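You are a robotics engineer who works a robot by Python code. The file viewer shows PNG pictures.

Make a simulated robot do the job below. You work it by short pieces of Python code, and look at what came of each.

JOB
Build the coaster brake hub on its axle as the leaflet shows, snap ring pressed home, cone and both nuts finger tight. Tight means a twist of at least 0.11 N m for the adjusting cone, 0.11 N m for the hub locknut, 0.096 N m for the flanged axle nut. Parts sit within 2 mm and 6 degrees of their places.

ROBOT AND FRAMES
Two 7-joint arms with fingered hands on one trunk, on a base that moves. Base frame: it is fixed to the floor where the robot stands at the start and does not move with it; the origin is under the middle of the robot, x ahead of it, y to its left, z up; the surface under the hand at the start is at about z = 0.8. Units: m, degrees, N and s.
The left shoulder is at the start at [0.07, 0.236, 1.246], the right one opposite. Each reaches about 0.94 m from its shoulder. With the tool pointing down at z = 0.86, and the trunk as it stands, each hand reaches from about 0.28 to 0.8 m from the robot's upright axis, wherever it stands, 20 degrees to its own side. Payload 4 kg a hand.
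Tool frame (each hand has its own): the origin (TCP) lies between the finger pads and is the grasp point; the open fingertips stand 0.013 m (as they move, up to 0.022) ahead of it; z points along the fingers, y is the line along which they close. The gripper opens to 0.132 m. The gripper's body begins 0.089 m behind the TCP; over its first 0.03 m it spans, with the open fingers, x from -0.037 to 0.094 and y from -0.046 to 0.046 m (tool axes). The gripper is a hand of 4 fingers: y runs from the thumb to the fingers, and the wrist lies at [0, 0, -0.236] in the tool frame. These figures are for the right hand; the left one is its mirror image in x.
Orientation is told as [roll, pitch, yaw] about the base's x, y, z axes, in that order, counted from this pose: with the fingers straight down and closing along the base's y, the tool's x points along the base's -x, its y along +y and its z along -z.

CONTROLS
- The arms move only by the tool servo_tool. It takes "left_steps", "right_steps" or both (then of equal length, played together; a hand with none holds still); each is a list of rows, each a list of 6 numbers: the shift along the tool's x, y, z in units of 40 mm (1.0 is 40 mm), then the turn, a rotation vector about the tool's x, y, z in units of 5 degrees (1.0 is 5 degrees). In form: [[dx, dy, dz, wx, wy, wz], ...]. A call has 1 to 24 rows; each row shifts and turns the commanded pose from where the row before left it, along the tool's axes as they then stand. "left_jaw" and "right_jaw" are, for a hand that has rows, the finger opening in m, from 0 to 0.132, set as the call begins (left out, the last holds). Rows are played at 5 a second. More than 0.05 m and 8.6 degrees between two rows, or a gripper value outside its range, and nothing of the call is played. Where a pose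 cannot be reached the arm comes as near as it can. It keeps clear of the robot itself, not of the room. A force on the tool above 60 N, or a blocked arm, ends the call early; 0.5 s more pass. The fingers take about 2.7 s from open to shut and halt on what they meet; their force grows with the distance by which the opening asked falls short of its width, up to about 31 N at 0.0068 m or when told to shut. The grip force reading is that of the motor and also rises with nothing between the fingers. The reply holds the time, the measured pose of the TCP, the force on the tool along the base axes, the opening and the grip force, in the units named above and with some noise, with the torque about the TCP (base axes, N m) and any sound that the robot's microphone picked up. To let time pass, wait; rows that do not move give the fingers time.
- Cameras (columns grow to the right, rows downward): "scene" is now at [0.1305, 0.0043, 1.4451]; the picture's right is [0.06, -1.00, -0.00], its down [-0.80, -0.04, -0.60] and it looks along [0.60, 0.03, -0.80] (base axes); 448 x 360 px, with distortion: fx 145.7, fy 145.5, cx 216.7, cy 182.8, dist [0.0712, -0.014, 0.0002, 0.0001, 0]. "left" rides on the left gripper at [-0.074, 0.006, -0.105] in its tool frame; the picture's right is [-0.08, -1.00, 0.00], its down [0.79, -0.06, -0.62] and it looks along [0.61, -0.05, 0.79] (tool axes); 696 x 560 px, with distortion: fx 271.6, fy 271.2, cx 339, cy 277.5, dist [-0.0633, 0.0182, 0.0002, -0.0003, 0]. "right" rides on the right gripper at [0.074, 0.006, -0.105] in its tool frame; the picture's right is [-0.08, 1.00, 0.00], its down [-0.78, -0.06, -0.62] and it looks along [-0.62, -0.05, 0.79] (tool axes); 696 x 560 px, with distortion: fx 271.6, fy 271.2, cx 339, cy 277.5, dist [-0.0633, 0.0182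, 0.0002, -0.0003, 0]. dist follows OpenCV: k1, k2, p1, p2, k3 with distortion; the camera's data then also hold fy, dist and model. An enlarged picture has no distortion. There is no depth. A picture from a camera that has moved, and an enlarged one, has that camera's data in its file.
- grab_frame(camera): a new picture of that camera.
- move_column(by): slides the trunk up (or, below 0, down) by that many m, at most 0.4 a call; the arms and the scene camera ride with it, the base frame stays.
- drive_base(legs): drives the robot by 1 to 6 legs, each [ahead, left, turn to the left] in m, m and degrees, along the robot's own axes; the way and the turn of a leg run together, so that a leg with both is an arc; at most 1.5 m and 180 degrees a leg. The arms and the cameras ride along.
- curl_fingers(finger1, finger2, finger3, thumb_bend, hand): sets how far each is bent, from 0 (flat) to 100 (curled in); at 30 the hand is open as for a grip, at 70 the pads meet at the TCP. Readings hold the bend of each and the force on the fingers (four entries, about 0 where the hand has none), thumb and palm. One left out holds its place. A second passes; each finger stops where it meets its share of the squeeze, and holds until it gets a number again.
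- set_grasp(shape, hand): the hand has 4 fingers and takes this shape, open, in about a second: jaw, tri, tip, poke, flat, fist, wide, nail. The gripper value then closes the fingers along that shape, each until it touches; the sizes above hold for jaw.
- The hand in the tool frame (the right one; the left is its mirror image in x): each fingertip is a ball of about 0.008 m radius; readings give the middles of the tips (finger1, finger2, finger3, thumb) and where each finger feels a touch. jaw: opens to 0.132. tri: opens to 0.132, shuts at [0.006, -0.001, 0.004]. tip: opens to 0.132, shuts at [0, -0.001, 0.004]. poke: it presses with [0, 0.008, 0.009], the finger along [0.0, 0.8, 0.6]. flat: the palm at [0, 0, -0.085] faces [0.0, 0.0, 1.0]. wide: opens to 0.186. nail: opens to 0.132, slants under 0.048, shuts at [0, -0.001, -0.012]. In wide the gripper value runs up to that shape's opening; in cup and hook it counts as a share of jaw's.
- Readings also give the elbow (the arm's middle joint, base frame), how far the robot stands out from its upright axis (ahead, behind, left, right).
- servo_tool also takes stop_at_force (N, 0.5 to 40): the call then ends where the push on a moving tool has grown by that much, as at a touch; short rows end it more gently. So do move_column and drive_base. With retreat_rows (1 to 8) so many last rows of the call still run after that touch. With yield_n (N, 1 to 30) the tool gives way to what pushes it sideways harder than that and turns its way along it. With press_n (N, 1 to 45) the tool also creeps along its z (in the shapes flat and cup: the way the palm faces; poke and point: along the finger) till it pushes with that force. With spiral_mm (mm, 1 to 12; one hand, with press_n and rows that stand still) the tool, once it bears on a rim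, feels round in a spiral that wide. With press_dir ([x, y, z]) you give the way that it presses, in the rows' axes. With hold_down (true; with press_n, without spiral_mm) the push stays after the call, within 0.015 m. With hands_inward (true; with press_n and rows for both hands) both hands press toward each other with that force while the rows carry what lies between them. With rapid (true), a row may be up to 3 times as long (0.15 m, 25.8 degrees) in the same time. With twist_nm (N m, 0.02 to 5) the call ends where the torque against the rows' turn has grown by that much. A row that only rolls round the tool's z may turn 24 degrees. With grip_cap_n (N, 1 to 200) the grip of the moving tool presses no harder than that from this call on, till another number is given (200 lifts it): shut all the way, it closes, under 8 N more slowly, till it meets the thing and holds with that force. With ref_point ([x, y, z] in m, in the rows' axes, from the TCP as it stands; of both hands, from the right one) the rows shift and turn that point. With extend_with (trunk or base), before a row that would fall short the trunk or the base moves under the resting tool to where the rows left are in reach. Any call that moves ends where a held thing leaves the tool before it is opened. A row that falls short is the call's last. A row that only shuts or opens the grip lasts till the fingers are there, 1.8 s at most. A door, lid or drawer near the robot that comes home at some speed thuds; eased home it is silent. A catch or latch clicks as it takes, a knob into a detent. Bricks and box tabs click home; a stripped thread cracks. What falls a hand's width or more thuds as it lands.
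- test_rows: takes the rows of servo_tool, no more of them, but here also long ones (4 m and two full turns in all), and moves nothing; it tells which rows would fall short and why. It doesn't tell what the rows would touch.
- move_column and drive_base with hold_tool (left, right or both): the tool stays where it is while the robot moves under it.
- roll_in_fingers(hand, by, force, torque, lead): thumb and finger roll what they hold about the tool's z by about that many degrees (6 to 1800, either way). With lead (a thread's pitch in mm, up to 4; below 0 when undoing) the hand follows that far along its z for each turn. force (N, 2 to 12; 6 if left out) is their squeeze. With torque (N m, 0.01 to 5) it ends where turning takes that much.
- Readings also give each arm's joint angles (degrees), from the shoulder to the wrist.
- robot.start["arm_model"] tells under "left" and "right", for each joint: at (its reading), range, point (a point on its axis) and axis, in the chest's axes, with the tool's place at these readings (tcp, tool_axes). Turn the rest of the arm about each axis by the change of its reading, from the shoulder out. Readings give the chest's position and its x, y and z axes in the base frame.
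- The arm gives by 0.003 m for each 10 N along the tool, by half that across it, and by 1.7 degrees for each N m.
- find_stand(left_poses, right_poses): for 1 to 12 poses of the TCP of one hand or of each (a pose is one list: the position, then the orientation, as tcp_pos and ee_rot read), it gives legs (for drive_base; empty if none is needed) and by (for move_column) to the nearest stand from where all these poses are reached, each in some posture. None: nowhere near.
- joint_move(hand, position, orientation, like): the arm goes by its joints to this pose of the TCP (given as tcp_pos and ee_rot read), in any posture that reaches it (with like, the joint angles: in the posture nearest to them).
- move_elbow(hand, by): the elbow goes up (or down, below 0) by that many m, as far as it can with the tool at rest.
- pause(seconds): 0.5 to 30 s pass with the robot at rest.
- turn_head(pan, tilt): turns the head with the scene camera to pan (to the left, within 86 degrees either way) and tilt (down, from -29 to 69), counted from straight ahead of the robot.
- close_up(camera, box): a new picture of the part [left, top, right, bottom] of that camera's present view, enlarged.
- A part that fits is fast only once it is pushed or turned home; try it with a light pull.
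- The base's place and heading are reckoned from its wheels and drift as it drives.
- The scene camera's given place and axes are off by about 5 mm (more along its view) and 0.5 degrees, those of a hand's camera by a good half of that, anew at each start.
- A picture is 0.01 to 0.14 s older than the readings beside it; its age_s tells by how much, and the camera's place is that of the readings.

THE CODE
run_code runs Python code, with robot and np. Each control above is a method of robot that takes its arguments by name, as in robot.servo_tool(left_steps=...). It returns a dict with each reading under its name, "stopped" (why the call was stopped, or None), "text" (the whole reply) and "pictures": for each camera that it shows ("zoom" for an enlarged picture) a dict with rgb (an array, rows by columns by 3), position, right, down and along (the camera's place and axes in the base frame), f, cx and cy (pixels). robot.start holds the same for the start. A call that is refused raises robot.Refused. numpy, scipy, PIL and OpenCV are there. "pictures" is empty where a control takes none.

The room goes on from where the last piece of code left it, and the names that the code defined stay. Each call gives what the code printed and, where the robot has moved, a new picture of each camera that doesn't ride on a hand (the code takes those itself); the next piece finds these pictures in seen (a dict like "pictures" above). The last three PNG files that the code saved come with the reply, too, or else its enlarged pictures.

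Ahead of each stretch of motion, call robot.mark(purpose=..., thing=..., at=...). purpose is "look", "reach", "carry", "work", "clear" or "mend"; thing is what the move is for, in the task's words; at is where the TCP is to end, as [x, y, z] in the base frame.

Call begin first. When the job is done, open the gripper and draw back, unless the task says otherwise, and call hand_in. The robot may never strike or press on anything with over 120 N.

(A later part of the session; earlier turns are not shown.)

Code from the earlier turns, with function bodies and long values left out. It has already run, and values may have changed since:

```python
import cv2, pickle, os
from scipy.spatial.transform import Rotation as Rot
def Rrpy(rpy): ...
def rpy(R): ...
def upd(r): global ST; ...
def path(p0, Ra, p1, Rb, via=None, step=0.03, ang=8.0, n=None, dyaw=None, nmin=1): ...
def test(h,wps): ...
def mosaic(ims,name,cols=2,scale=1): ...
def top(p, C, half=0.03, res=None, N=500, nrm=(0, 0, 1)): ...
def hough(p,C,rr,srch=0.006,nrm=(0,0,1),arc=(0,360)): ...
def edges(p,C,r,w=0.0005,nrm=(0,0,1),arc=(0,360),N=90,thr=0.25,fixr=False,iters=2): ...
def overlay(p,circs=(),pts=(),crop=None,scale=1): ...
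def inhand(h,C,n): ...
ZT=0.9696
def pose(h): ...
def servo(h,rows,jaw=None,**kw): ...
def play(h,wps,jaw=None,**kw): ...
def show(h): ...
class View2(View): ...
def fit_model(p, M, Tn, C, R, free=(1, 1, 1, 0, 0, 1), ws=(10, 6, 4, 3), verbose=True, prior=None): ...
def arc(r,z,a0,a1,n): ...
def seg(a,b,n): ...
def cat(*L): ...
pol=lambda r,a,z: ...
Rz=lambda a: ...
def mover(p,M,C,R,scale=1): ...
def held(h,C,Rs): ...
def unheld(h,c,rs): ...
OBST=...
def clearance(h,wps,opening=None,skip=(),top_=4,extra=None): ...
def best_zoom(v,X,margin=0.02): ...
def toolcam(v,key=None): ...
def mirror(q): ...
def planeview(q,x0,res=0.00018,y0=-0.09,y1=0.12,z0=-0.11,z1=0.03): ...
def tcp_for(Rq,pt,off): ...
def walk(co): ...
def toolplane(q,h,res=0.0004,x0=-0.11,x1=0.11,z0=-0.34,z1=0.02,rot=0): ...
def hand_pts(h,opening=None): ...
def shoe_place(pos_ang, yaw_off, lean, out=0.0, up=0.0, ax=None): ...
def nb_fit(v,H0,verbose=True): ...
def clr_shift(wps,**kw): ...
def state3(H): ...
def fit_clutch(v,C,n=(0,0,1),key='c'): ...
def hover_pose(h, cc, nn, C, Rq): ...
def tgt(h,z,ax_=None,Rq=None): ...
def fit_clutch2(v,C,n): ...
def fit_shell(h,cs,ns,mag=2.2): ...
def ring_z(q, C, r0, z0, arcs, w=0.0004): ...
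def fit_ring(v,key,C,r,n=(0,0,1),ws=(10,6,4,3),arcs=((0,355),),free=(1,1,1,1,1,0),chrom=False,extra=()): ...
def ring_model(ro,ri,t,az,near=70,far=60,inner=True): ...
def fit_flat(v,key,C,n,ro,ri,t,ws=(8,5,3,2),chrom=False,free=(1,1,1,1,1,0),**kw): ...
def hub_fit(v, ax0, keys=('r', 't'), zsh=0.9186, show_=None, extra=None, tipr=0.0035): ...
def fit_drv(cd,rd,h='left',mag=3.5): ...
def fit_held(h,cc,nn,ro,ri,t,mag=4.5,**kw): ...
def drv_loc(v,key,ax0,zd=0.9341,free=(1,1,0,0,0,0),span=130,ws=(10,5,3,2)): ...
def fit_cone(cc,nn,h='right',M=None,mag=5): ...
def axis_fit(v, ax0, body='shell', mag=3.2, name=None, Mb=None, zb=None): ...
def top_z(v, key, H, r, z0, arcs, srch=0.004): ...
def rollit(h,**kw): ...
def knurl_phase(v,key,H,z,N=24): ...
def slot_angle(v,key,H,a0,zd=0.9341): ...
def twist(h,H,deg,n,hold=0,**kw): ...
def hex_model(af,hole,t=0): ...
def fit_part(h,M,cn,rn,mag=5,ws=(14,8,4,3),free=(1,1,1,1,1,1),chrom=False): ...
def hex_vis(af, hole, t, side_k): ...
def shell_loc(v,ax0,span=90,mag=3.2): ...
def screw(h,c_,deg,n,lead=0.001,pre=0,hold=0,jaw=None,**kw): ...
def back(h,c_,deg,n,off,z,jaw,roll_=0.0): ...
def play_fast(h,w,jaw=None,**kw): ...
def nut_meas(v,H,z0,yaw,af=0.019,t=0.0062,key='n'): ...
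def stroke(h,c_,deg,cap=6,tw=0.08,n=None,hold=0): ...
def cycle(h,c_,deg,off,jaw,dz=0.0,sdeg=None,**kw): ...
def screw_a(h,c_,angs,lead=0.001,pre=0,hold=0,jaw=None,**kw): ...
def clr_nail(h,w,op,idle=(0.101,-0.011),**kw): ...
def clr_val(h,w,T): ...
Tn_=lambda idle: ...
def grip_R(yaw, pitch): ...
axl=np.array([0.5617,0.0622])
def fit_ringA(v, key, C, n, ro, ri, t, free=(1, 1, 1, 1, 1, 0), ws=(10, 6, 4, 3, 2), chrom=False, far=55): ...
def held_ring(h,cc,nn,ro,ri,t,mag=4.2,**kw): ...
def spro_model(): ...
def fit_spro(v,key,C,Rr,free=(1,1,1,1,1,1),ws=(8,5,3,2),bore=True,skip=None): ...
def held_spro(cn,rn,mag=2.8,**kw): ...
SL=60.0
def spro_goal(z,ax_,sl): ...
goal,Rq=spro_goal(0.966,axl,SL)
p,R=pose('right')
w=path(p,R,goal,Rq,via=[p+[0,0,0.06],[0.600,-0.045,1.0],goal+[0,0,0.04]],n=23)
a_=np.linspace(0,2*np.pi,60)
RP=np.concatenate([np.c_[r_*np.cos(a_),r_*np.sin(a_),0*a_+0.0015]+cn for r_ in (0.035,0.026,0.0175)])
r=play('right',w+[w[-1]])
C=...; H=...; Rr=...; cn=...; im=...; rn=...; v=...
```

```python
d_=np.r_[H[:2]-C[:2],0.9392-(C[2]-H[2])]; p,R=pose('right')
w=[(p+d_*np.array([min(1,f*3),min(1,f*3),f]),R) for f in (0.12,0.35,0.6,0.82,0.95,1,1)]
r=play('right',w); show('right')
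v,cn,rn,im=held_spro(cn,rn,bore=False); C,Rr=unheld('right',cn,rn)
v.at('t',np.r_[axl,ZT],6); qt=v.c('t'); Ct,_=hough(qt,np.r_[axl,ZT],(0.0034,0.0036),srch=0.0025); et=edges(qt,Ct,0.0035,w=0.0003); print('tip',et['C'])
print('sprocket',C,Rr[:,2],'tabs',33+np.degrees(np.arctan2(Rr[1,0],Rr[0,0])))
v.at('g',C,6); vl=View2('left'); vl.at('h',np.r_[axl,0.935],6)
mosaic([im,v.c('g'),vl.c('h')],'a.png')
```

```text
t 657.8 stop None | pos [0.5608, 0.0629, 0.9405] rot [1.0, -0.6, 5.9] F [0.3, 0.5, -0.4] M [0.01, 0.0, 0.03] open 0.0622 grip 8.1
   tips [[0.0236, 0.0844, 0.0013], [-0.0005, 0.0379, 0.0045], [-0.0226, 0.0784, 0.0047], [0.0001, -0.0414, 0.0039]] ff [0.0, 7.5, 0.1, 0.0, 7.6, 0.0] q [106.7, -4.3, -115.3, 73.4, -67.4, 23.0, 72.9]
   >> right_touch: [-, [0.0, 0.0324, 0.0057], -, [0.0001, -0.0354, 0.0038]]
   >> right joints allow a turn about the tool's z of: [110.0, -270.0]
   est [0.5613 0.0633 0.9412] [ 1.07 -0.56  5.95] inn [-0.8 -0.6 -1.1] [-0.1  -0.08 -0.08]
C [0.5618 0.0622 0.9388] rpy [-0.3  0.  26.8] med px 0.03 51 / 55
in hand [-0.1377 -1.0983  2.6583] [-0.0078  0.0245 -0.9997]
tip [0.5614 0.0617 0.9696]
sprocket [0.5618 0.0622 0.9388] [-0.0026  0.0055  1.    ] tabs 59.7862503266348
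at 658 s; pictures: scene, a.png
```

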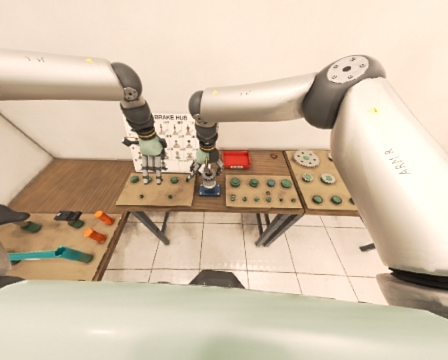

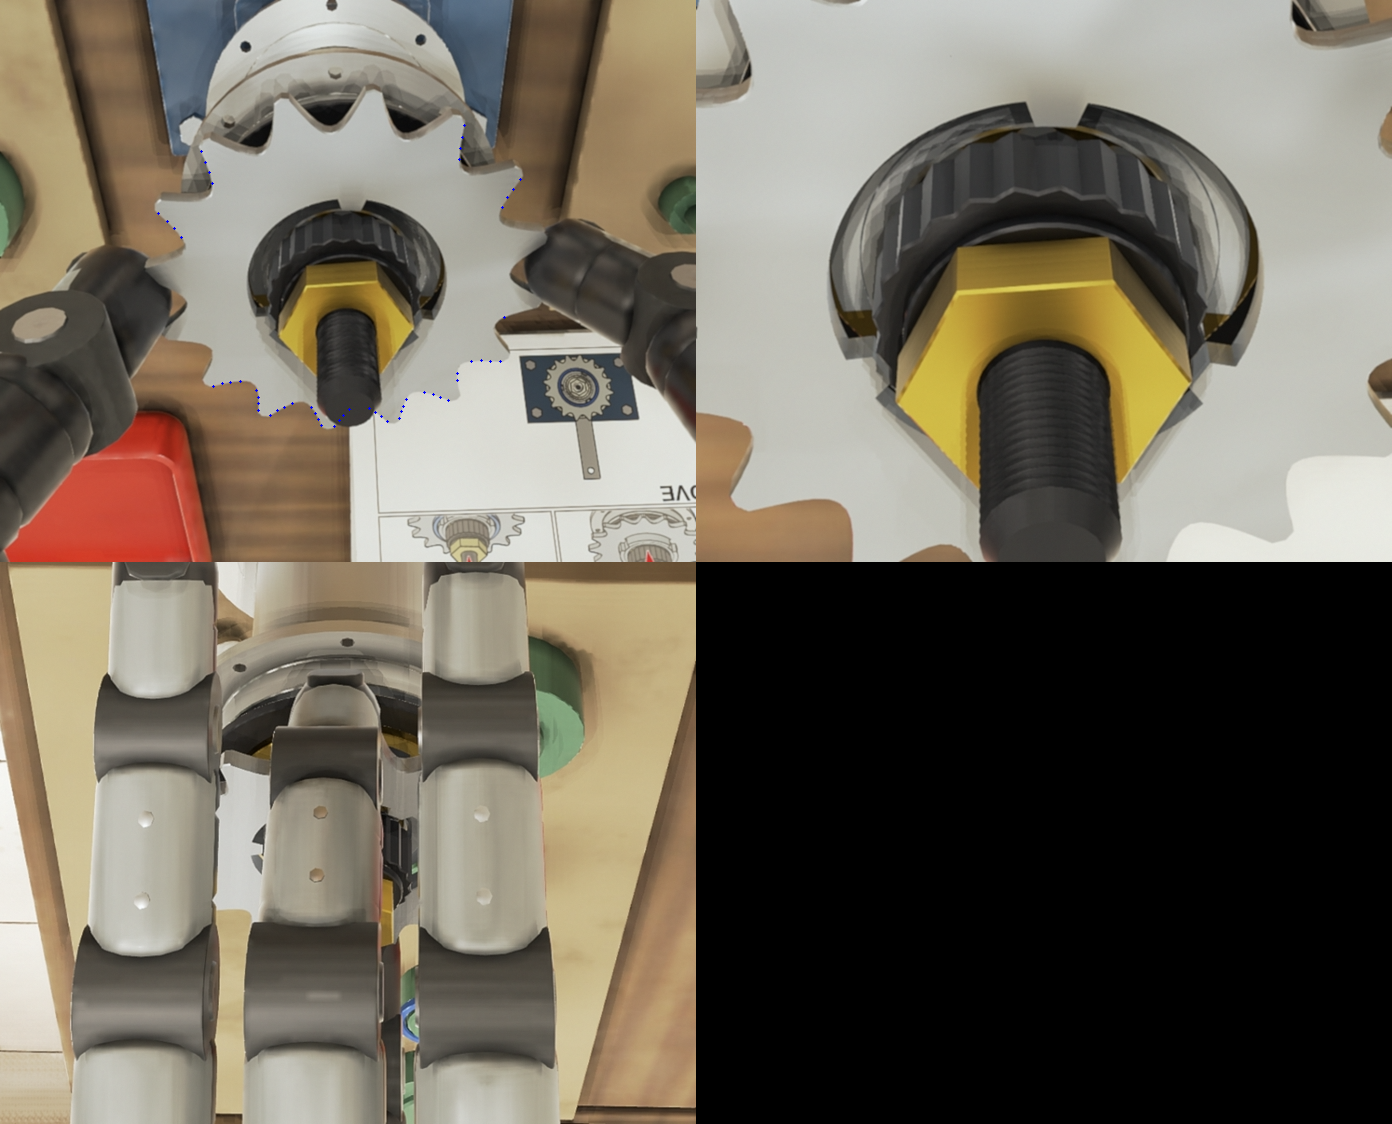

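```python
def axis_nut(v,ax0,arcw=35,zb=0.9127,rb=0.032):
    # axis from the locknut's hole/top edges and the shell flange
    ax0=np.array(ax0[:2],float); v.at('nn',np.r_[ax0,0.952],6); v.at('b',np.r_[ax0,0.925],3.2); q=v.c('nn'); qb=v.c('b'); o=q['position']; az=np.degrees(np.arctan2(*(o[:2]-ax0)[::-1]))
    rc=0.019/np.sqrt(3); L=[]
    for k in range(6):
        a0=217+60*k; mid=(a0+30-az+180)%360-180
        if 85<abs(mid)<150:
            a,b=np.array(pol(rc,a0,0)),np.array(pol(rc,a0+60,0)); L.append(seg(a*.85+b*.15,a*.3+b*.7,10) if mid>0 else seg(a*.7+b*.3,a*.15+b*.85,10))
        elif abs(mid)<=85:
            a,b=np.array(pol(rc,a0,-0.0002)),np.array(pol(rc,a0+60,-0.0002)); L.append(seg(a*.85+b*.15,a*.15+b*.85,10))
    M=cat(*L); Cn,Rn=fit_model(q,*M,np.r_[ax0,0.9519],np.eye(3),free=(1,1,0,0,0,1),ws=(12,6,3,2),verbose=False)
    Mb=cat(arc(rb,0,az-arcw,az+arcw,30)); Cs,_=fit_model(qb,*Mb,np.r_[Cn[:2],zb],np.eye(3),free=(1,1,0,0,0,0),ws=(6,3,2),verbose=False)
    near=Cs[:2]+Mb[0][:,:2].mean(0); k1=(Cn[:2]-o[:2])/(o[2]-0.9519); k2=(near-o[:2])/(o[2]-zb); u=(ax0-o[:2])/np.linalg.norm(ax0-o[:2])
    A=np.array([[1,0,k1[0]],[0,1,k1[1]],[u[0],u[1],k2@u],[0,0,0.15]]); s=np.linalg.lstsq(A,np.r_[Cn[:2]-ax0,(Cs[:2]-ax0)@u,0],rcond=None)[0]
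    print('nut',Cn[:2],'corner',round(217+np.degrees(np.arctan2(Rn[1,0],Rn[0,0])),1),'flange',Cs[:2],'-> axis',ax0+s[:2],'dz',round(s[2]*1000,2))
    v.ims=[mover(q,M[0],Cn,Rn),mover(qb,Mb[0],Cs,np.eye(3))]; return np.r_[ax0+s[:2],s[2]]
H=axis_nut(v,axl); mosaic(v.ims+[overlay(qt,[(et['C'],et['r'])]),overlay(v.c('g'),[(np.r_[H[:2],0.9341+H[2]],0.0172)])],'a.png')
```

```text
nut [0.5614 0.0617] corner 215.3 flange [0.5619 0.0617] -> axis [0.5621 0.0618] dz -0.83
at 658 s; pictures: a.png
```

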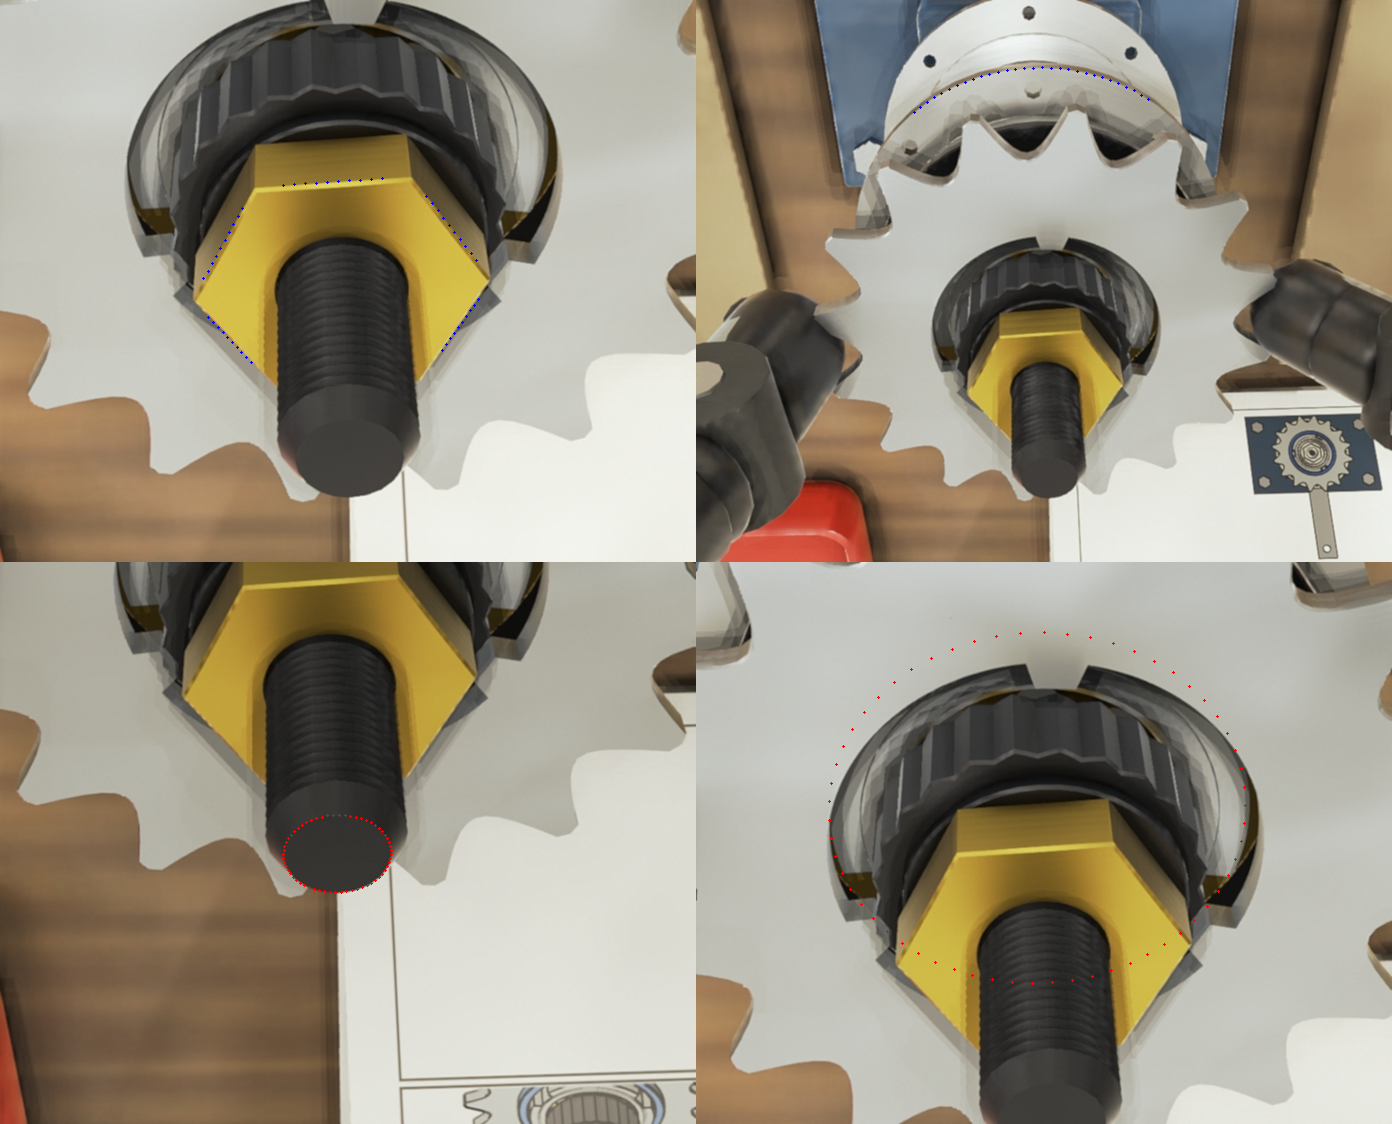

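```python
p,R=pose('right'); w=[(p+[0.00025,-0.0004,-dz],R) for dz in (0.0005,0.0015,0.0025,0.0035,0.0045,0.0055,0.0065,0.0075)]
r=play('right',w,stop_at_force=2.5); show('right')
v,cn,rn,im=held_spro(cn,rn,bore=False); C,Rr=unheld('right',cn,rn); v.at('g',C,6)
mosaic([im,v.c('g')],'a.png')
```

```text
t 659.3 stop stopped in row 5 (right hand): the force on the tool changed by as much as was asked; the commanded pose now lies on the row's line, as far along as the tool got | pos [0.5612, 0.0629, 0.9397] rot [1.1, -0.5, 5.9] F [0.5, -0.9, 1.2] M [-0.01, 0.0, 0.01] open 0.0621 grip 7.3
   tips [[0.0236, 0.0844, 0.0013], [-0.0005, 0.0379, 0.0045], [-0.0226, 0.0784, 0.0047], [-0.0011, -0.042, 0.0033]] ff [0.1, 7.7, 0.1, 0.0, 7.9, 0.0] q [106.5, -4.3, -115.4, 73.3, -67.4, 22.9, 72.8]
   >> right_touch: [-, [-0.0001, 0.0332, 0.0059], -, [-0.0001, -0.0354, 0.0039]]
   >> right joints allow a turn about the tool's z of: [110.0, -270.0]
   >> stopped in row 5 (right hand): the force on the tool changed by as much as was asked; the commanded pose now lies on the row's line, as far along as the tool got
   est [0.5616 0.0629 0.9397] [ 1.1  -0.51  5.91] inn [-0.6  0.   5.7] [ 0.02  0.06 -0.05]
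C [0.5623 0.0618 0.938 ] rpy [ 0.1  0.3 26.8] med px 0.04 50 / 55
in hand [-0.2297 -1.0928  2.3183] [-0.0146  0.0189 -0.9997]
at 659 s; pictures: scene, a.png
```

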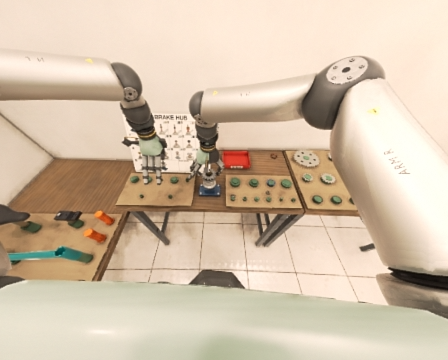

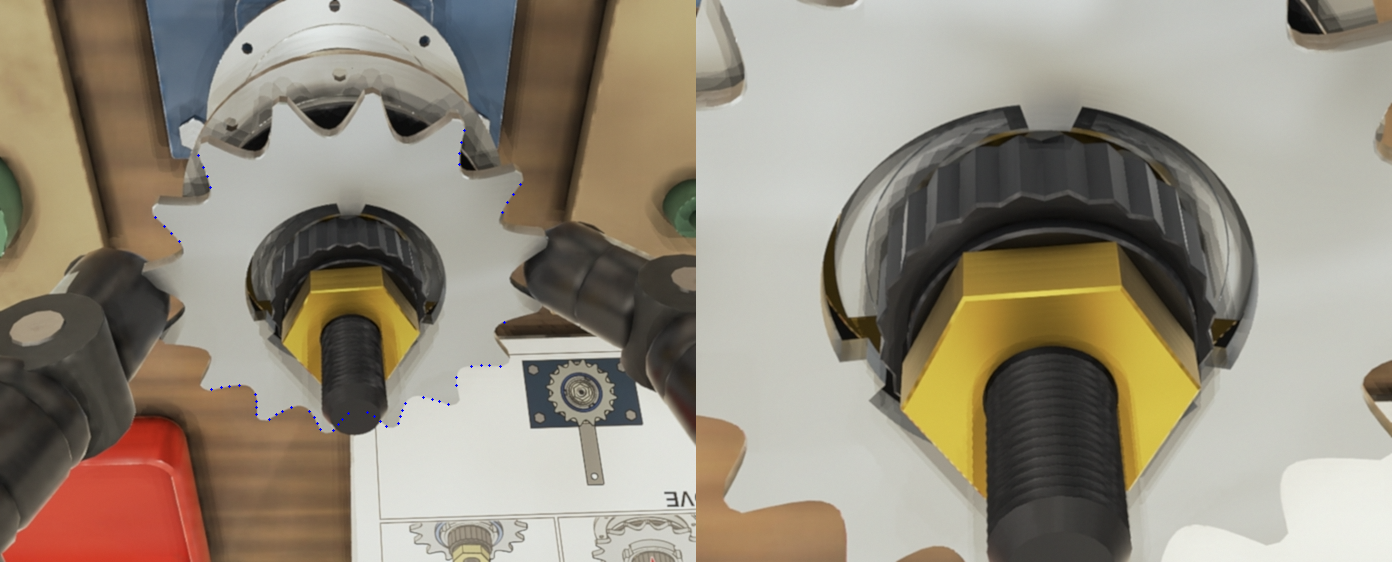

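```python
H=axis_nut(v,axl); print('sprocket - axis',(C[:2]-H[:2])*1000,'top',C[2]-H[2])
v.at('t',np.r_[axl,ZT],6); qt=v.c('t'); Ct,_=hough(qt,np.r_[axl,ZT],(0.0034,0.0036),srch=0.0025); et=edges(qt,Ct,0.0035,w=0.0003); print('tip',et['C'])
q=v.c('g')
# bore: near arcs only, as seen
e=edges(q,C,0.0175,w=0.0005,arc=((100,165),(200,265)),fixr=True); print('bore',e['C'],e['n'])
v.at('gl',C+[0,-0.016,-0.003],14); v.at('gr',C+[0,0.016,-0.003],14)
mosaic([v.c('gl'),v.c('gr')],'a.png')
```

```text
nut [0.5615 0.0621] corner 215.3 flange [0.5618 0.0623] -> axis [0.562  0.0622] dz -0.55
sprocket - axis [ 0.3326 -0.3949] top 0.9385651500254054
tip [0.5616 0.0621 0.9696]
bore [0.5625 0.0618 0.938 ] 31
at 659 s; pictures: a.png
```

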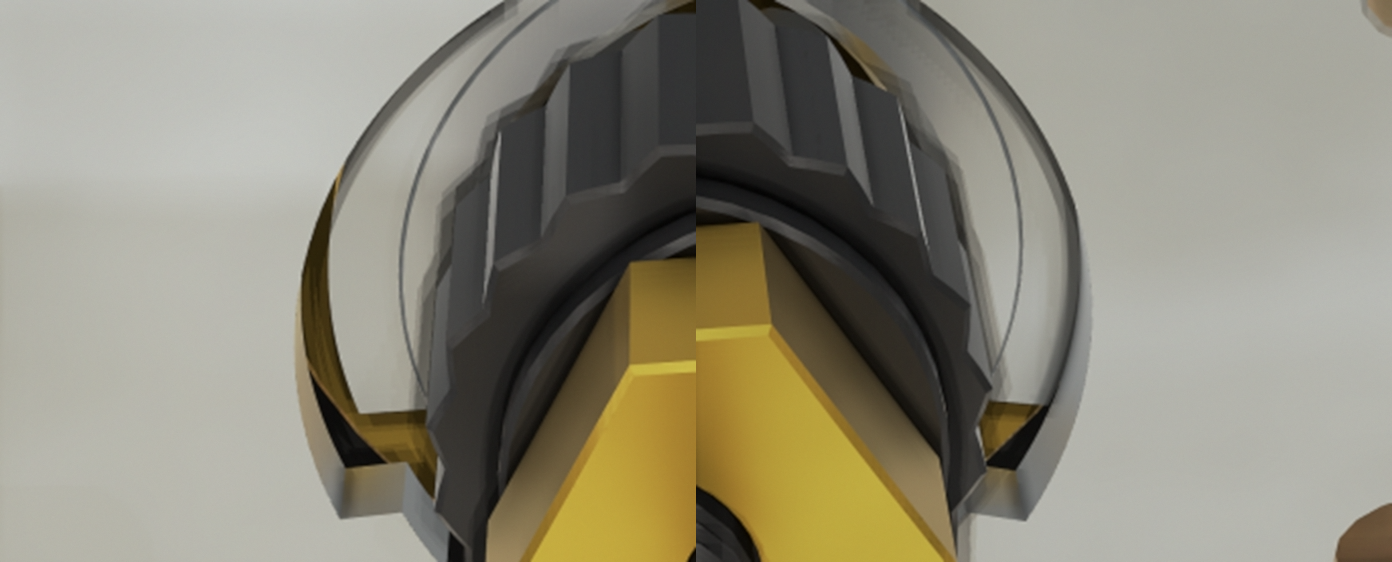

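```python
q=v.c('g'); Z=0.9341+H[2]; Cc=np.r_[H[:2],Z]; N=1300; half=0.021
im=top(q,Cc,half,N=N).copy(); res=2*half/N
def px(X): return (int(round((Cc[1]+half-X[1])/res)),int(round((Cc[0]+half-X[0])/res)))
for a in np.arange(0,360,2):
    cv2.circle(im,px(Cc+pol(0.0172,a,0)),1,(255,0,0),-1)
for a in (60,180,300):
    for s in (-1,1):
        for r_ in np.arange(0.0150,0.0173,0.0003): cv2.circle(im,px(Cc+pol(r_,a+s*11.6,0)),1,(255,0,0),-1)
        for r_ in np.arange(0.0154,0.0176,0.0003): cv2.circle(im,px(Cc+pol(r_,a+s*6.85,0)),1,(0,255,0),-1)
for a in np.arange(0,360,2): cv2.circle(im,px(Cc+pol(0.0175,a,0)),1,(0,255,0),-1)
mosaic([im],'a.png',cols=1); print(res)
```

```text
3.230769230769231e-05
at 659 s; pictures: a.png
```

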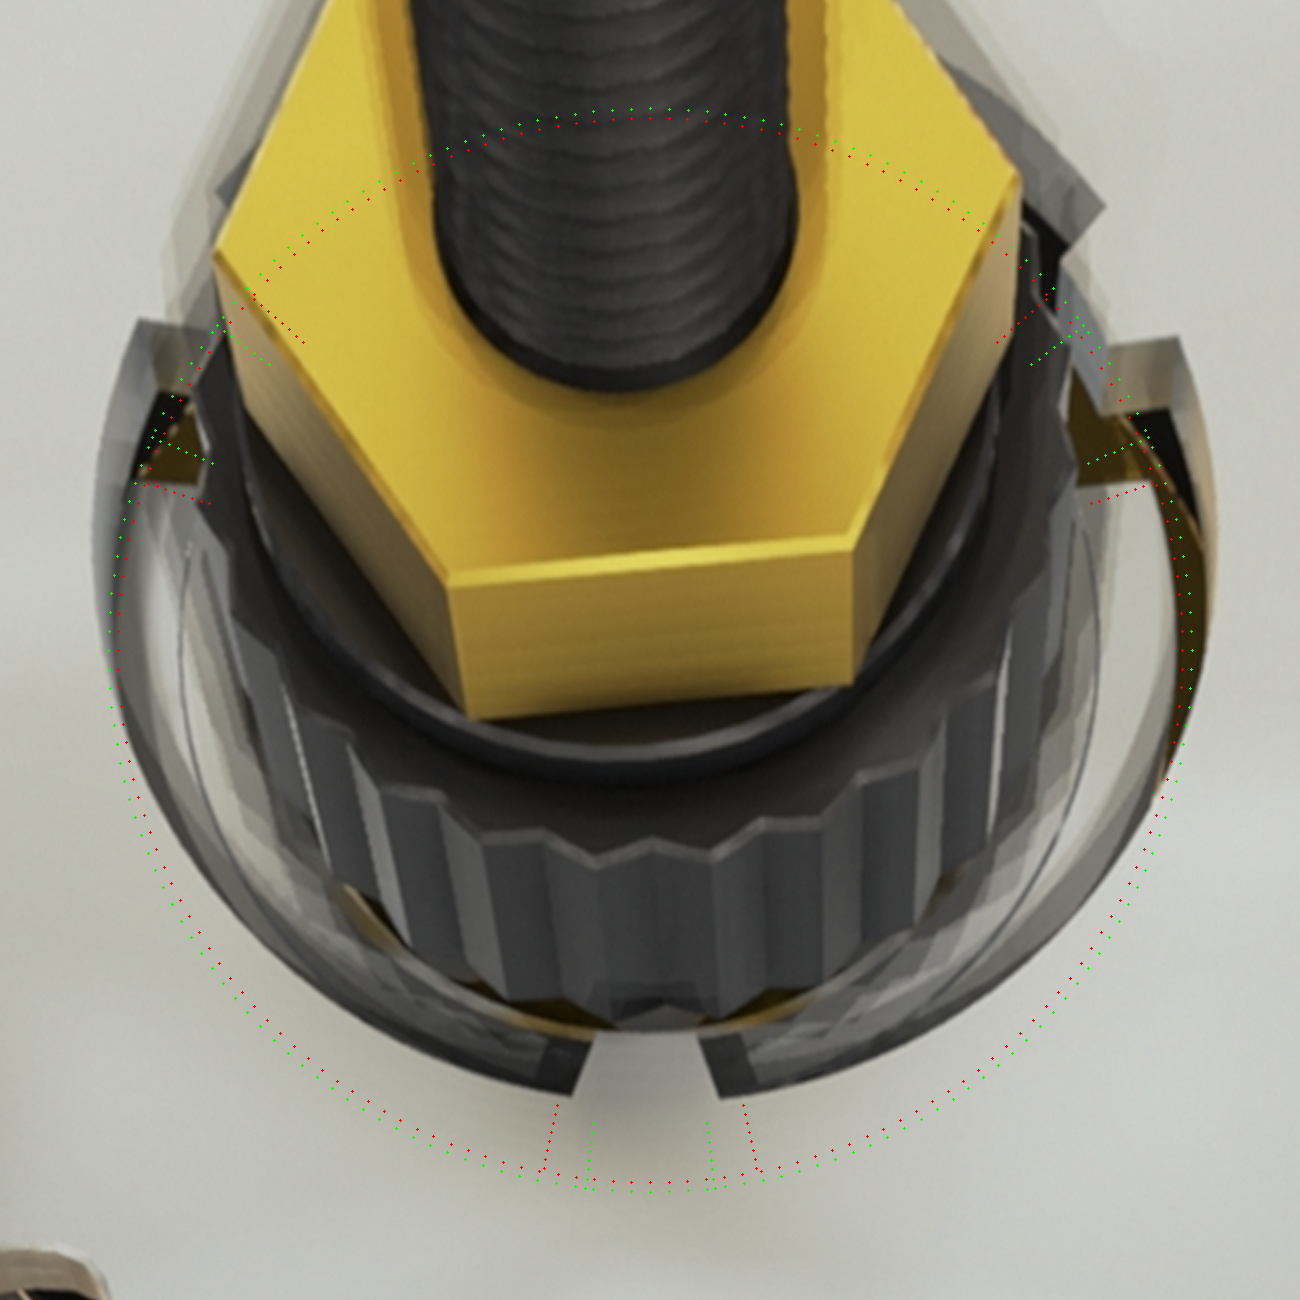

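```python
p,R=pose('right'); r=play('right',[(p+[-0.0003,0.0001,0.0007],R),(p+[-0.0012,0.0004,0.0007],R),(p+[-0.0012,0.0004,0.0007],R)]); show('right')
def spro_check():
    global v,cn,rn,C,Rr,H
    v,cn,rn,im=held_spro(cn,rn,bore=False); C,Rr=unheld('right',cn,rn); H=axis_nut(v,axl); v.at('g',C,6)
    o=v.c('g')['position']; Ct=o+(C-o)*1.0115
    print('corrected sprocket - axis',((Ct[:2]-H[:2])*1000).round(2),'top',round(Ct[2]-H[2],5),'n',Rr[:,2])
    return v.c('g')['rgb'],im
mosaic(spro_check(),'a.png')
```

```text
t 659.9 stop None | pos [0.5609, 0.062, 0.9405] rot [1.0, -0.5, 5.9] F [-0.5, -0.3, -0.5] M [0.02, -0.02, 0.01] open 0.0621 grip 7.8
   tips [[0.0236, 0.0844, 0.0013], [-0.0005, 0.0379, 0.0045], [-0.0226, 0.0784, 0.0047], [-0.0008, -0.0416, 0.0039]] ff [0.1, 7.8, 0.0, 0.1, 7.7, 0.1] q [106.5, -4.2, -115.3, 73.6, -67.4, 22.8, 72.9]
   >> right_touch: [-, [-0.0007, 0.0329, 0.0056], -, [-0.0003, -0.0347, 0.0037]]
   >> right joints allow a turn about the tool's z of: [110.0, -270.0]
   est [0.5608 0.0629 0.9409] [ 1.08 -0.53  5.92] inn [ 0.2 -1.2 -0.6] [-0.13  0.04 -0.04]
C [0.5613 0.0619 0.9381] rpy [-0.3 -0.5 26.8] med px 0.09 49 / 54
in hand [-0.1938 -1.0956  2.6582] [ 0.0001  0.0217 -0.9998]
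nut [0.5618 0.0622] corner 215.2 flange [0.5619 0.0622] -> axis [0.562  0.0622] dz -0.28
corrected sprocket - axis [ 0.13 -0.29] top 0.93716 n [-0.0096  0.0014  1.    ]
at 660 s; pictures: scene, a.png
```

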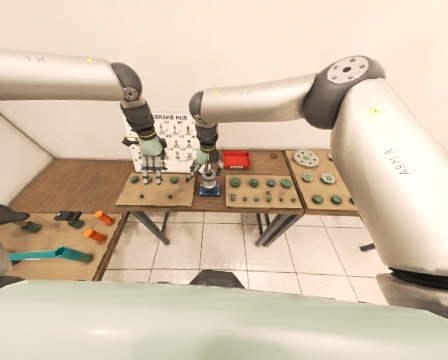

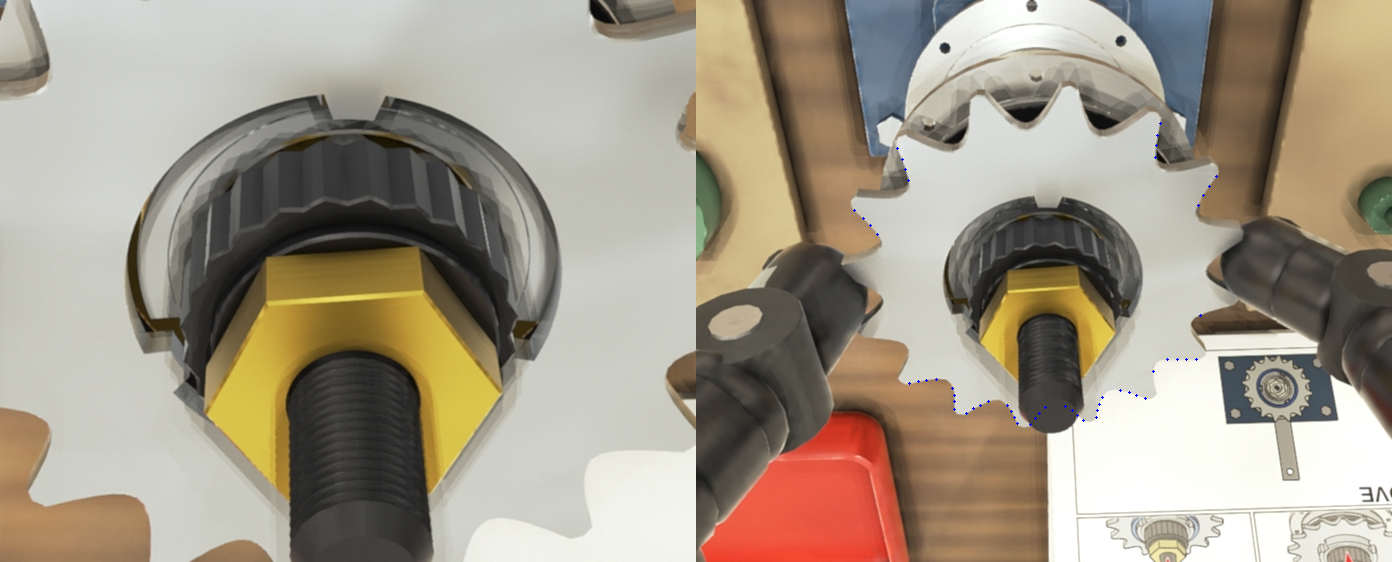

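```python
p,R=pose('right'); w=[(p+[-0.0001,0.0002,-dz],R) for dz in (0.0003,0.0012,0.0024,0.0038,0.0052,0.0066,0.0078,0.0088)]
r=play('right',w,stop_at_force=2.5); show('right')
mosaic(spro_check(),'a.png')
```

```text
t 661.8 stop None | pos [0.5603, 0.0634, 0.9316] rot [1.0, -0.5, 5.9] F [-0.6, 0.1, 0.4] M [0.0, -0.02, -0.02] open 0.0621 grip 8.0
   tips [[0.0236, 0.0844, 0.0013], [-0.0005, 0.0379, 0.0045], [-0.0226, 0.0784, 0.0047], [-0.0008, -0.0416, 0.0039]] ff [0.0, 7.7, 0.0, 0.0, 7.9, 0.0] q [105.6, -4.4, -115.6, 73.3, -67.0, 22.1, 73.0]
   >> right_touch: [-, [-0.0004, 0.0335, 0.0048], -, [0.0003, -0.0355, 0.0038]]
   >> right joints allow a turn about the tool's z of: [110.0, -270.0]
   est [0.5608 0.0631 0.9319] [ 1.07 -0.52  5.93] inn [-0.6  0.3 -0.4] [-0.11  0.02 -0.05]
C [0.561  0.0623 0.9298] rpy [-0.1  0.3 26.8] med px 0.02 48 / 55
in hand [-0.1341 -1.0813  2.1214] [-0.0131  0.0235 -0.9996]
nut [0.5623 0.0616] corner 215.4 flange [0.5621 0.0617] -> axis [0.562  0.0616] dz 0.27
corrected sprocket - axis [-0.19  0.73] top 0.92833 n [0.0035 0.0044 1.    ]
at 662 s; pictures: scene, a.png
```

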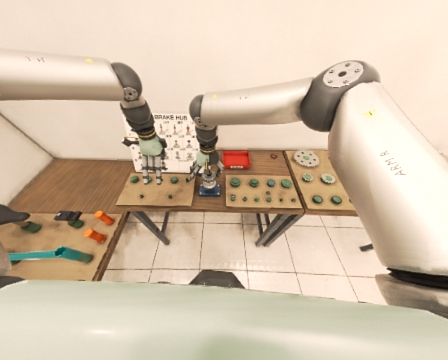

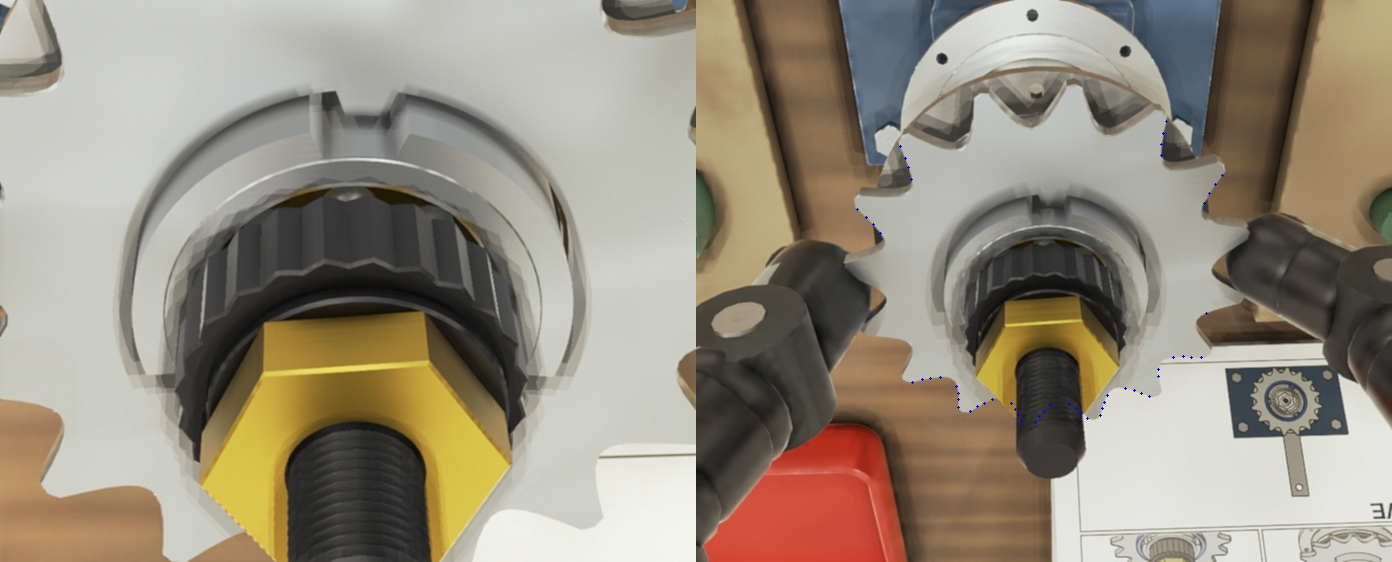

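```python
robot.mark(purpose='clear',thing='sprocket',at=[0.561,0.063,0.99])
p,R=pose('right'); r=play('right',[(p,R),(p+[0,0,0.004],R),(p+[0,0,0.016],R),(p+[0,0,0.034],R)],0.080); show('right')
v=View2('right'); H=axis_nut(v,axl); v.at('sp',np.r_[H[:2],0.9295],3.2); C,Rr,im=fit_spro(v,'sp',np.r_[H[:2],0.9295+H[2]],Rz(26.8),bore=False)
o=v.c('sp')['position']; Ct=o+(C-o)*1.0115; print('sprocket - axis',((Ct[:2]-H[:2])*1000).round(2),'top',round(Ct[2]-H[2],5),'n',Rr[:,2])
OBST['hubspro']=('c',np.array([0.5616,0.0613]),0.0355,0.925,0.9285); OBST['sprocket']=('c',np.array([0.6121,-0.071]),0.027,0.8,0.826); OBST['spropin']=('c',np.array([0.6121,-0.071]),0.0145,0.8,0.833)
vl=View2('left'); vl.at('h',np.r_[axl,0.93],6)
v.at('l17',[0.703,0.125,0.845],5)
mosaic([im,vl.c('h'),v.z['l17']['rgb'][::-1,::-1],v.full],'a.png')
```

```text
t 664.1 stop None | pos [0.5593, 0.0642, 0.9662] rot [1.1, -0.6, 5.9] F [0.8, 0.6, 0.0] M [0.0, -0.02, 0.0] open 0.08 grip 0.0
   tips [[0.0239, 0.102, -0.0114], [0.0003, 0.0482, 0.0048], [-0.0227, 0.103, -0.0117], [0.0009, -0.0497, 0.0041]] ff [0.1, 0.0, 0.0, 0.0, 0.0, 0.0] q [108.7, -3.7, -113.6, 74.0, -69.5, 24.3, 72.6]
   >> right joints allow a turn about the tool's z of: [100.0, -270.0]
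   est [0.5605 0.0634 0.966 ] [ 1.11 -0.55  5.94] inn [-1.4  0.9  0.2] [-0.01 -0.08 -0.06]
nut [0.5621 0.0621] corner 215.6 flange [0.5618 0.0621] -> axis [0.5616 0.0621] dz 0.71
C [0.5611 0.0627 0.9304] rpy [-0.   0.2 26.8] med px 0.02 62 / 69
sprocket - axis [0.34 0.73] top 0.92812 n [0.0034 0.0023 1.    ]
at 664 s; pictures: scene, a.png
```

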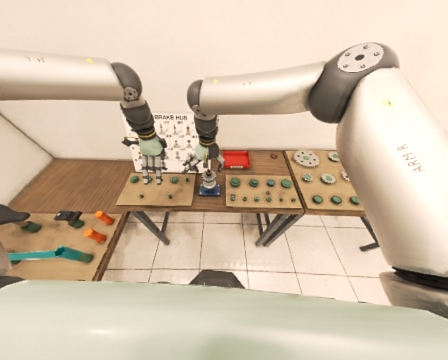

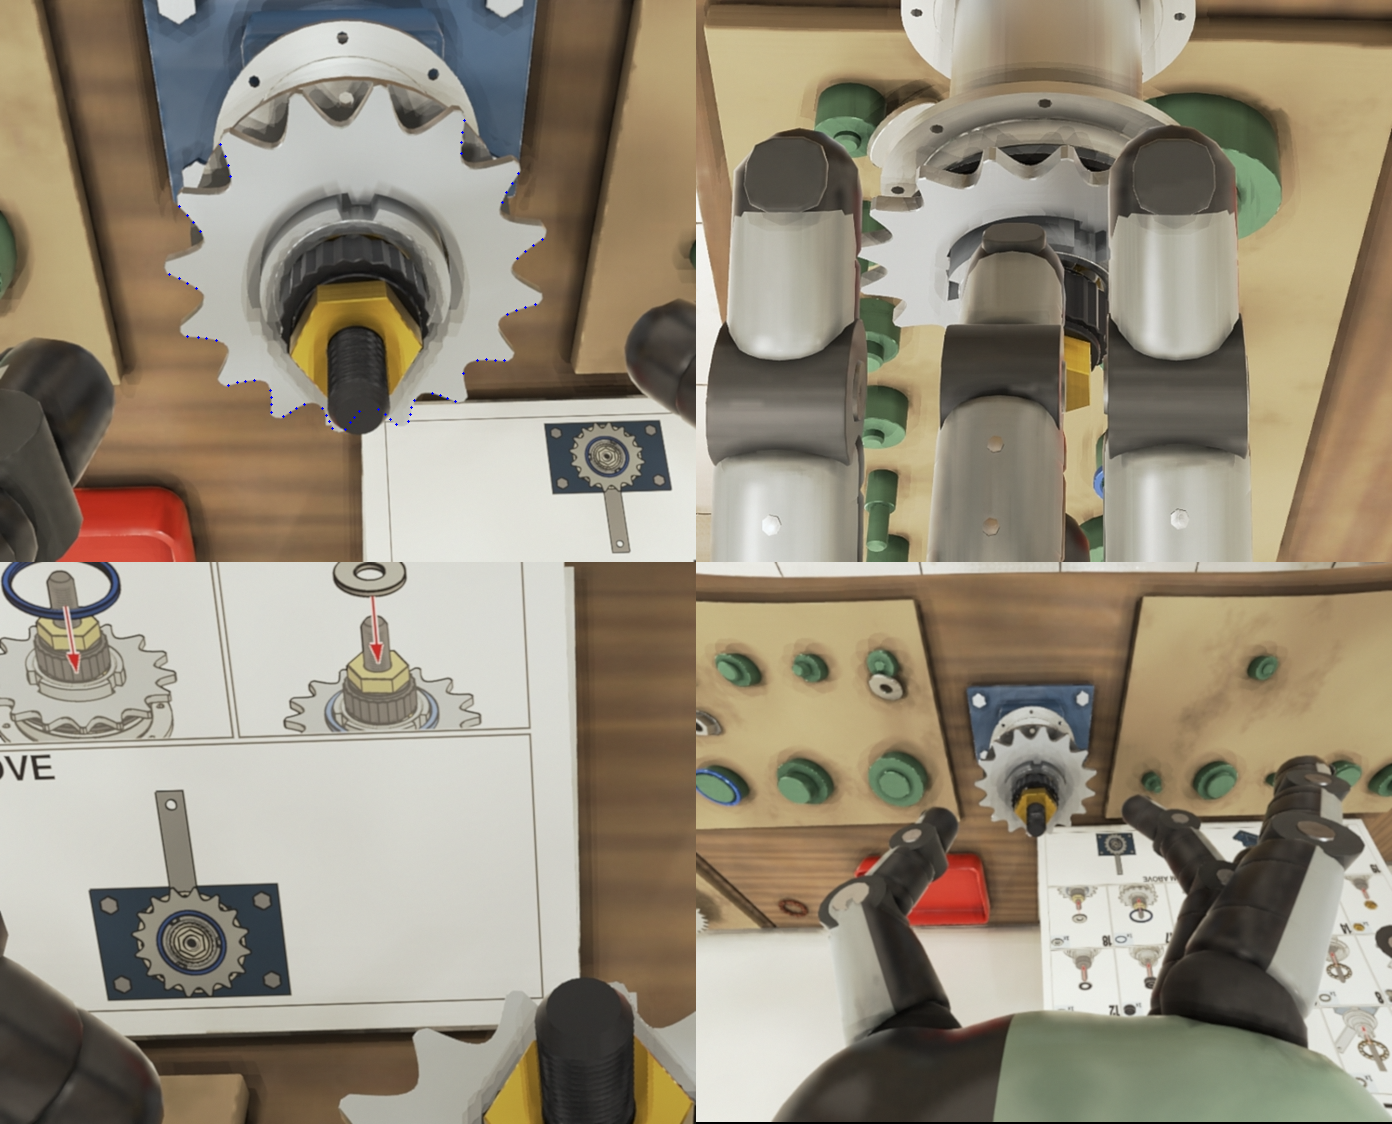

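```python
SN=np.array([0.6195,-0.2612,0.8225]); OBST['snap']=('c',SN[:2].copy(),0.0205,0.8,0.824)
for yaw in (-30,-45,-55,-65):
    Rq=Rrpy([0.5,0,yaw]); g=tcp_for(Rq,SN,[0,-0.001,-0.0047]); o=OBST.pop('snap')
    print(yaw,clr_val('right',[(g,Rq)],[[0.023,0.101,-0.011],[0,0.027,-0.0105],[-0.023,0.101,-0.011],[0,-0.029,-0.0125]])[:3],clr_val('right',[(g,Rq)],[[0.023,0.08,0.003],[0,0.025,-0.0105],[-0.023,0.08,0.003],[0,-0.027,-0.0125]])[:3]); OBST['snap']=o
Rn_=Rrpy([0.5,0,-55]); g=tcp_for(Rn_,SN,[0,-0.001,-0.0047]); hv=g+[0,0,0.045]
p,R=pose('right'); w=path(p,R,hv,Rn_,via=[p+[0,0,0.035],[0.59,-0.08,0.985],hv+[0,0.01,0.035]],n=18)
clearance('right',w); test('right',w+[(g,Rn_)])
```

```text
-30 [(3.8, 'idle', 'shellpin'), (7.9, 'idletip', 'shell'), (12.5, 'ftip', 'matR')] [(-5.0, 'idletip', 'shell'), (-0.5, 'idletip', 'matR'), (0.4, 'idle', 'shellpin')]
-45 [(12.5, 'ftip', 'matR'), (20.5, 'ftip', 'table'), (24.5, 'idle', 'shellpin')] [(-0.5, 'idletip', 'matR'), (7.5, 'idletip', 'table'), (13.7, 'idle', 'shell')]
-55 [(12.5, 'ftip', 'matR'), (20.5, 'ftip', 'table'), (32.2, 'idletip', 'tray')] [(2.8, 'idletip', 'matR'), (7.5, 'idletip', 'table'), (26.6, 'idle', 'shell')]
-65 [(12.5, 'ftip', 'matR'), (20.5, 'ftip', 'table'), (29.0, 'thumb', 'fnut')] [(7.5, 'idletip', 'table'), (11.7, 'idletip', 'matR'), (29.4, 'thumb', 'fnut')]
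clear: [('axle', np.float64(16.0), 3, 'ftip'), ('hubnut', np.float64(31.6), 3, 'ftip'), ('snap', np.float64(34.8), 17, 'ttip'), ('hubcone', np.float64(36.5), 0, 'ttip')]
every row is in reach
right fingertips at the last pose, as now bent (base frame): [[0.692, -0.183, 0.829], [0.661, -0.233, 0.812], [0.719, -0.22, 0.829], [0.581, -0.289, 0.811]]
at 664 s; pictures: scene
```

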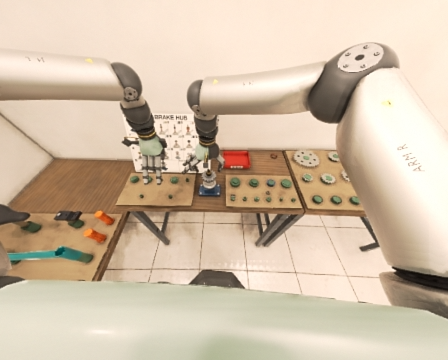

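```python
robot.mark(purpose='reach',thing='snap ring',at=list(g))
r=play('right',w); upd(robot.set_grasp(shape='nail',hand='right')); show('right')
v=View2('right'); v.at('s',SN,6); q=v.c('s')
C,r_=hough(q,SN,(0.0195,0.0215),srch=0.004); e=edges(q,C,r_,w=0.0004); print(e['C'],e['r'])
C,r_=hough(q,e['C'],(0.0168,0.0185),srch=0.001); e2=edges(q,C,r_,w=0.0003); print(e2['C'],e2['r'])
vSn=v; vl=View2('left'); vl.at('h',np.r_[axl,0.93],7)
mosaic([overlay(q,[(e['C'],e['r'])]),vl.z['h']['rgb'][::-1,::-1]],'a.png')
```

```text
t 669.6 stop None | pos [0.6213, -0.2609, 0.8619] rot [0.7, 0.2, -55.0] F [0.1, 0.2, -0.2] M [0.02, 0.01, -0.01] open 0.1303 grip 0.1
   tips [[0.0239, 0.102, -0.0114], [-0.0003, 0.0736, 0.005], [-0.0227, 0.103, -0.0117], [0.0003, -0.0724, 0.004]] ff [0.0, 0.0, 0.1, 0.0, 0.0, 0.1] q [99.2, 31.1, -121.1, 75.6, -65.4, 13.9, 100.4]
   est [ 0.6212 -0.2608  0.8622] [  0.67   0.17 -55.  ] inn [ 1.  -0.3 -0.8] [ 0.28 -0.05 -0.  ]
[ 0.6191 -0.261   0.8225] 0.020486195701136762
[ 0.6188 -0.2604  0.8225] 0.017253101910210802
at 670 s; pictures: scene, a.png
```

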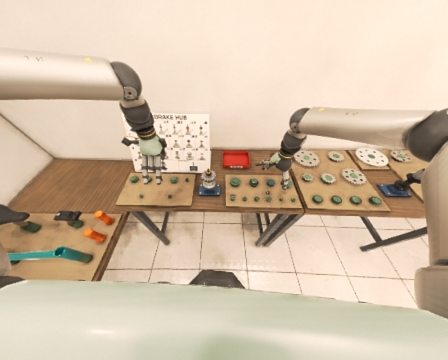

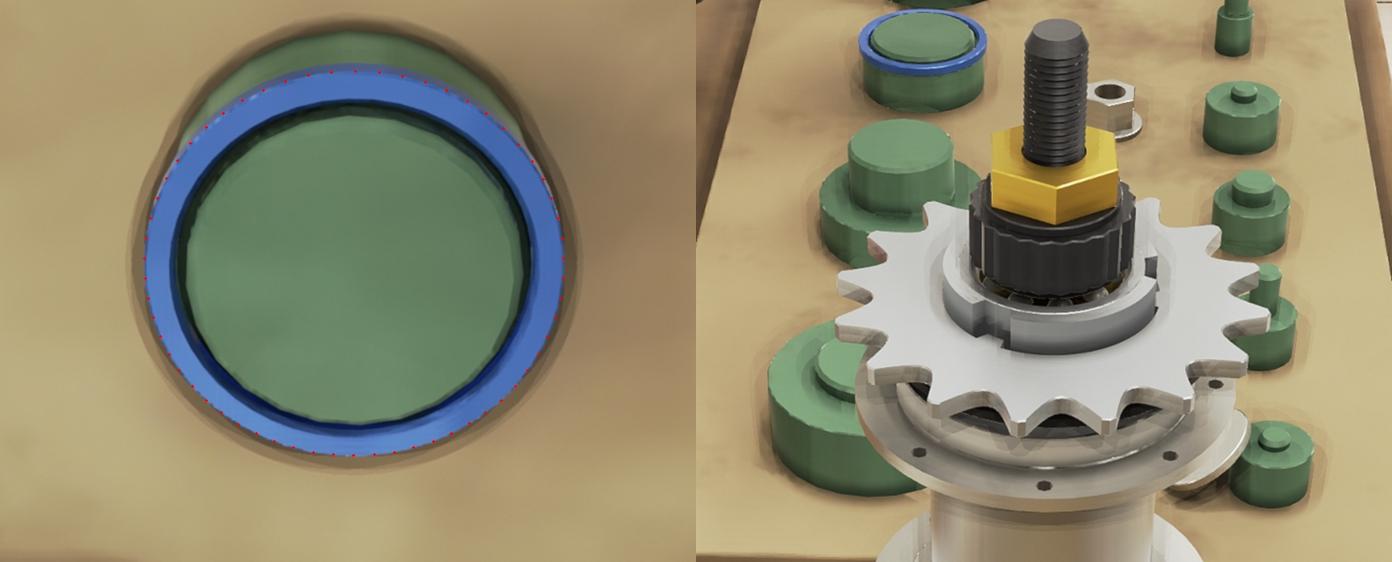

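```python
SNr=(0.0204,0.0175,0.0026)
C,n,im0=fit_ringA(v,'s',e['C'],[0,0,1],*SNr,free=(1,1,0,0,0,0),chrom=True); SN=C.copy()
g=tcp_for(Rn_,SN,[0,-0.0011,-0.0048]); p,R=pose('right')
fs=[0.02,0.06,0.12,0.2,0.28,0.36,0.45,0.54,0.63,0.72,0.81,0.89,0.95,1,1]
w=[(np.r_[(p+(g-p)*min(1,2.5*f))[:2],p[2]+(g[2]-p[2])*f],Rot.from_rotvec(Rot.from_matrix(Rn_@R.T).as_rotvec()*min(1,2.5*f)).as_matrix()@R) for f in fs]
r=play('right',w,0.0385,stop_at_force=3); show('right')
v=View2('right'); v.at('s',SN,4.2); C,n,im=fit_ringA(v,'s',SN,[0,0,1],*SNr,free=(1,1,1,0,0,0),chrom=True)
print('in hand',inhand('right',C,n)); mosaic([im0,im],'a.png')
```

```text
C [ 0.6192 -0.2611  0.8225] rpy [0. 0. 0.] med px 0.49 98 / 98
t 675.0 stop None | pos [0.6202, -0.262, 0.817] rot [0.6, 0.2, -55.0] F [0.6, -0.6, 0.0] M [0.01, -0.04, 0.0] open 0.0386 grip 0.1
   tips [[0.0229, 0.1017, -0.0109], [0.0005, 0.027, -0.0114], [-0.0227, 0.103, -0.0117], [0.0007, -0.028, -0.012]] ff [0.0, 0.0, 0.1, 0.0, 0.1, 0.0] q [94.1, 30.0, -121.2, 72.6, -62.0, 11.7, 99.6]
   >> right joints allow a turn about the tool's z of: [80.0, -280.0]
   est [ 0.6201 -0.261   0.8175] [  0.54   0.08 -55.  ] inn [ 0.1 -1.5 -0.7] [ 0.22  0.03 -0.  ]
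C [ 0.6194 -0.2618  0.8229] rpy [0. 0. 0.] med px 0.44 98 / 98
in hand (array([-0.0003, -0.0012, -0.0055]), array([ 0.0018,  0.01  , -0.9999]))
at 675 s; pictures: scene, a.png
```

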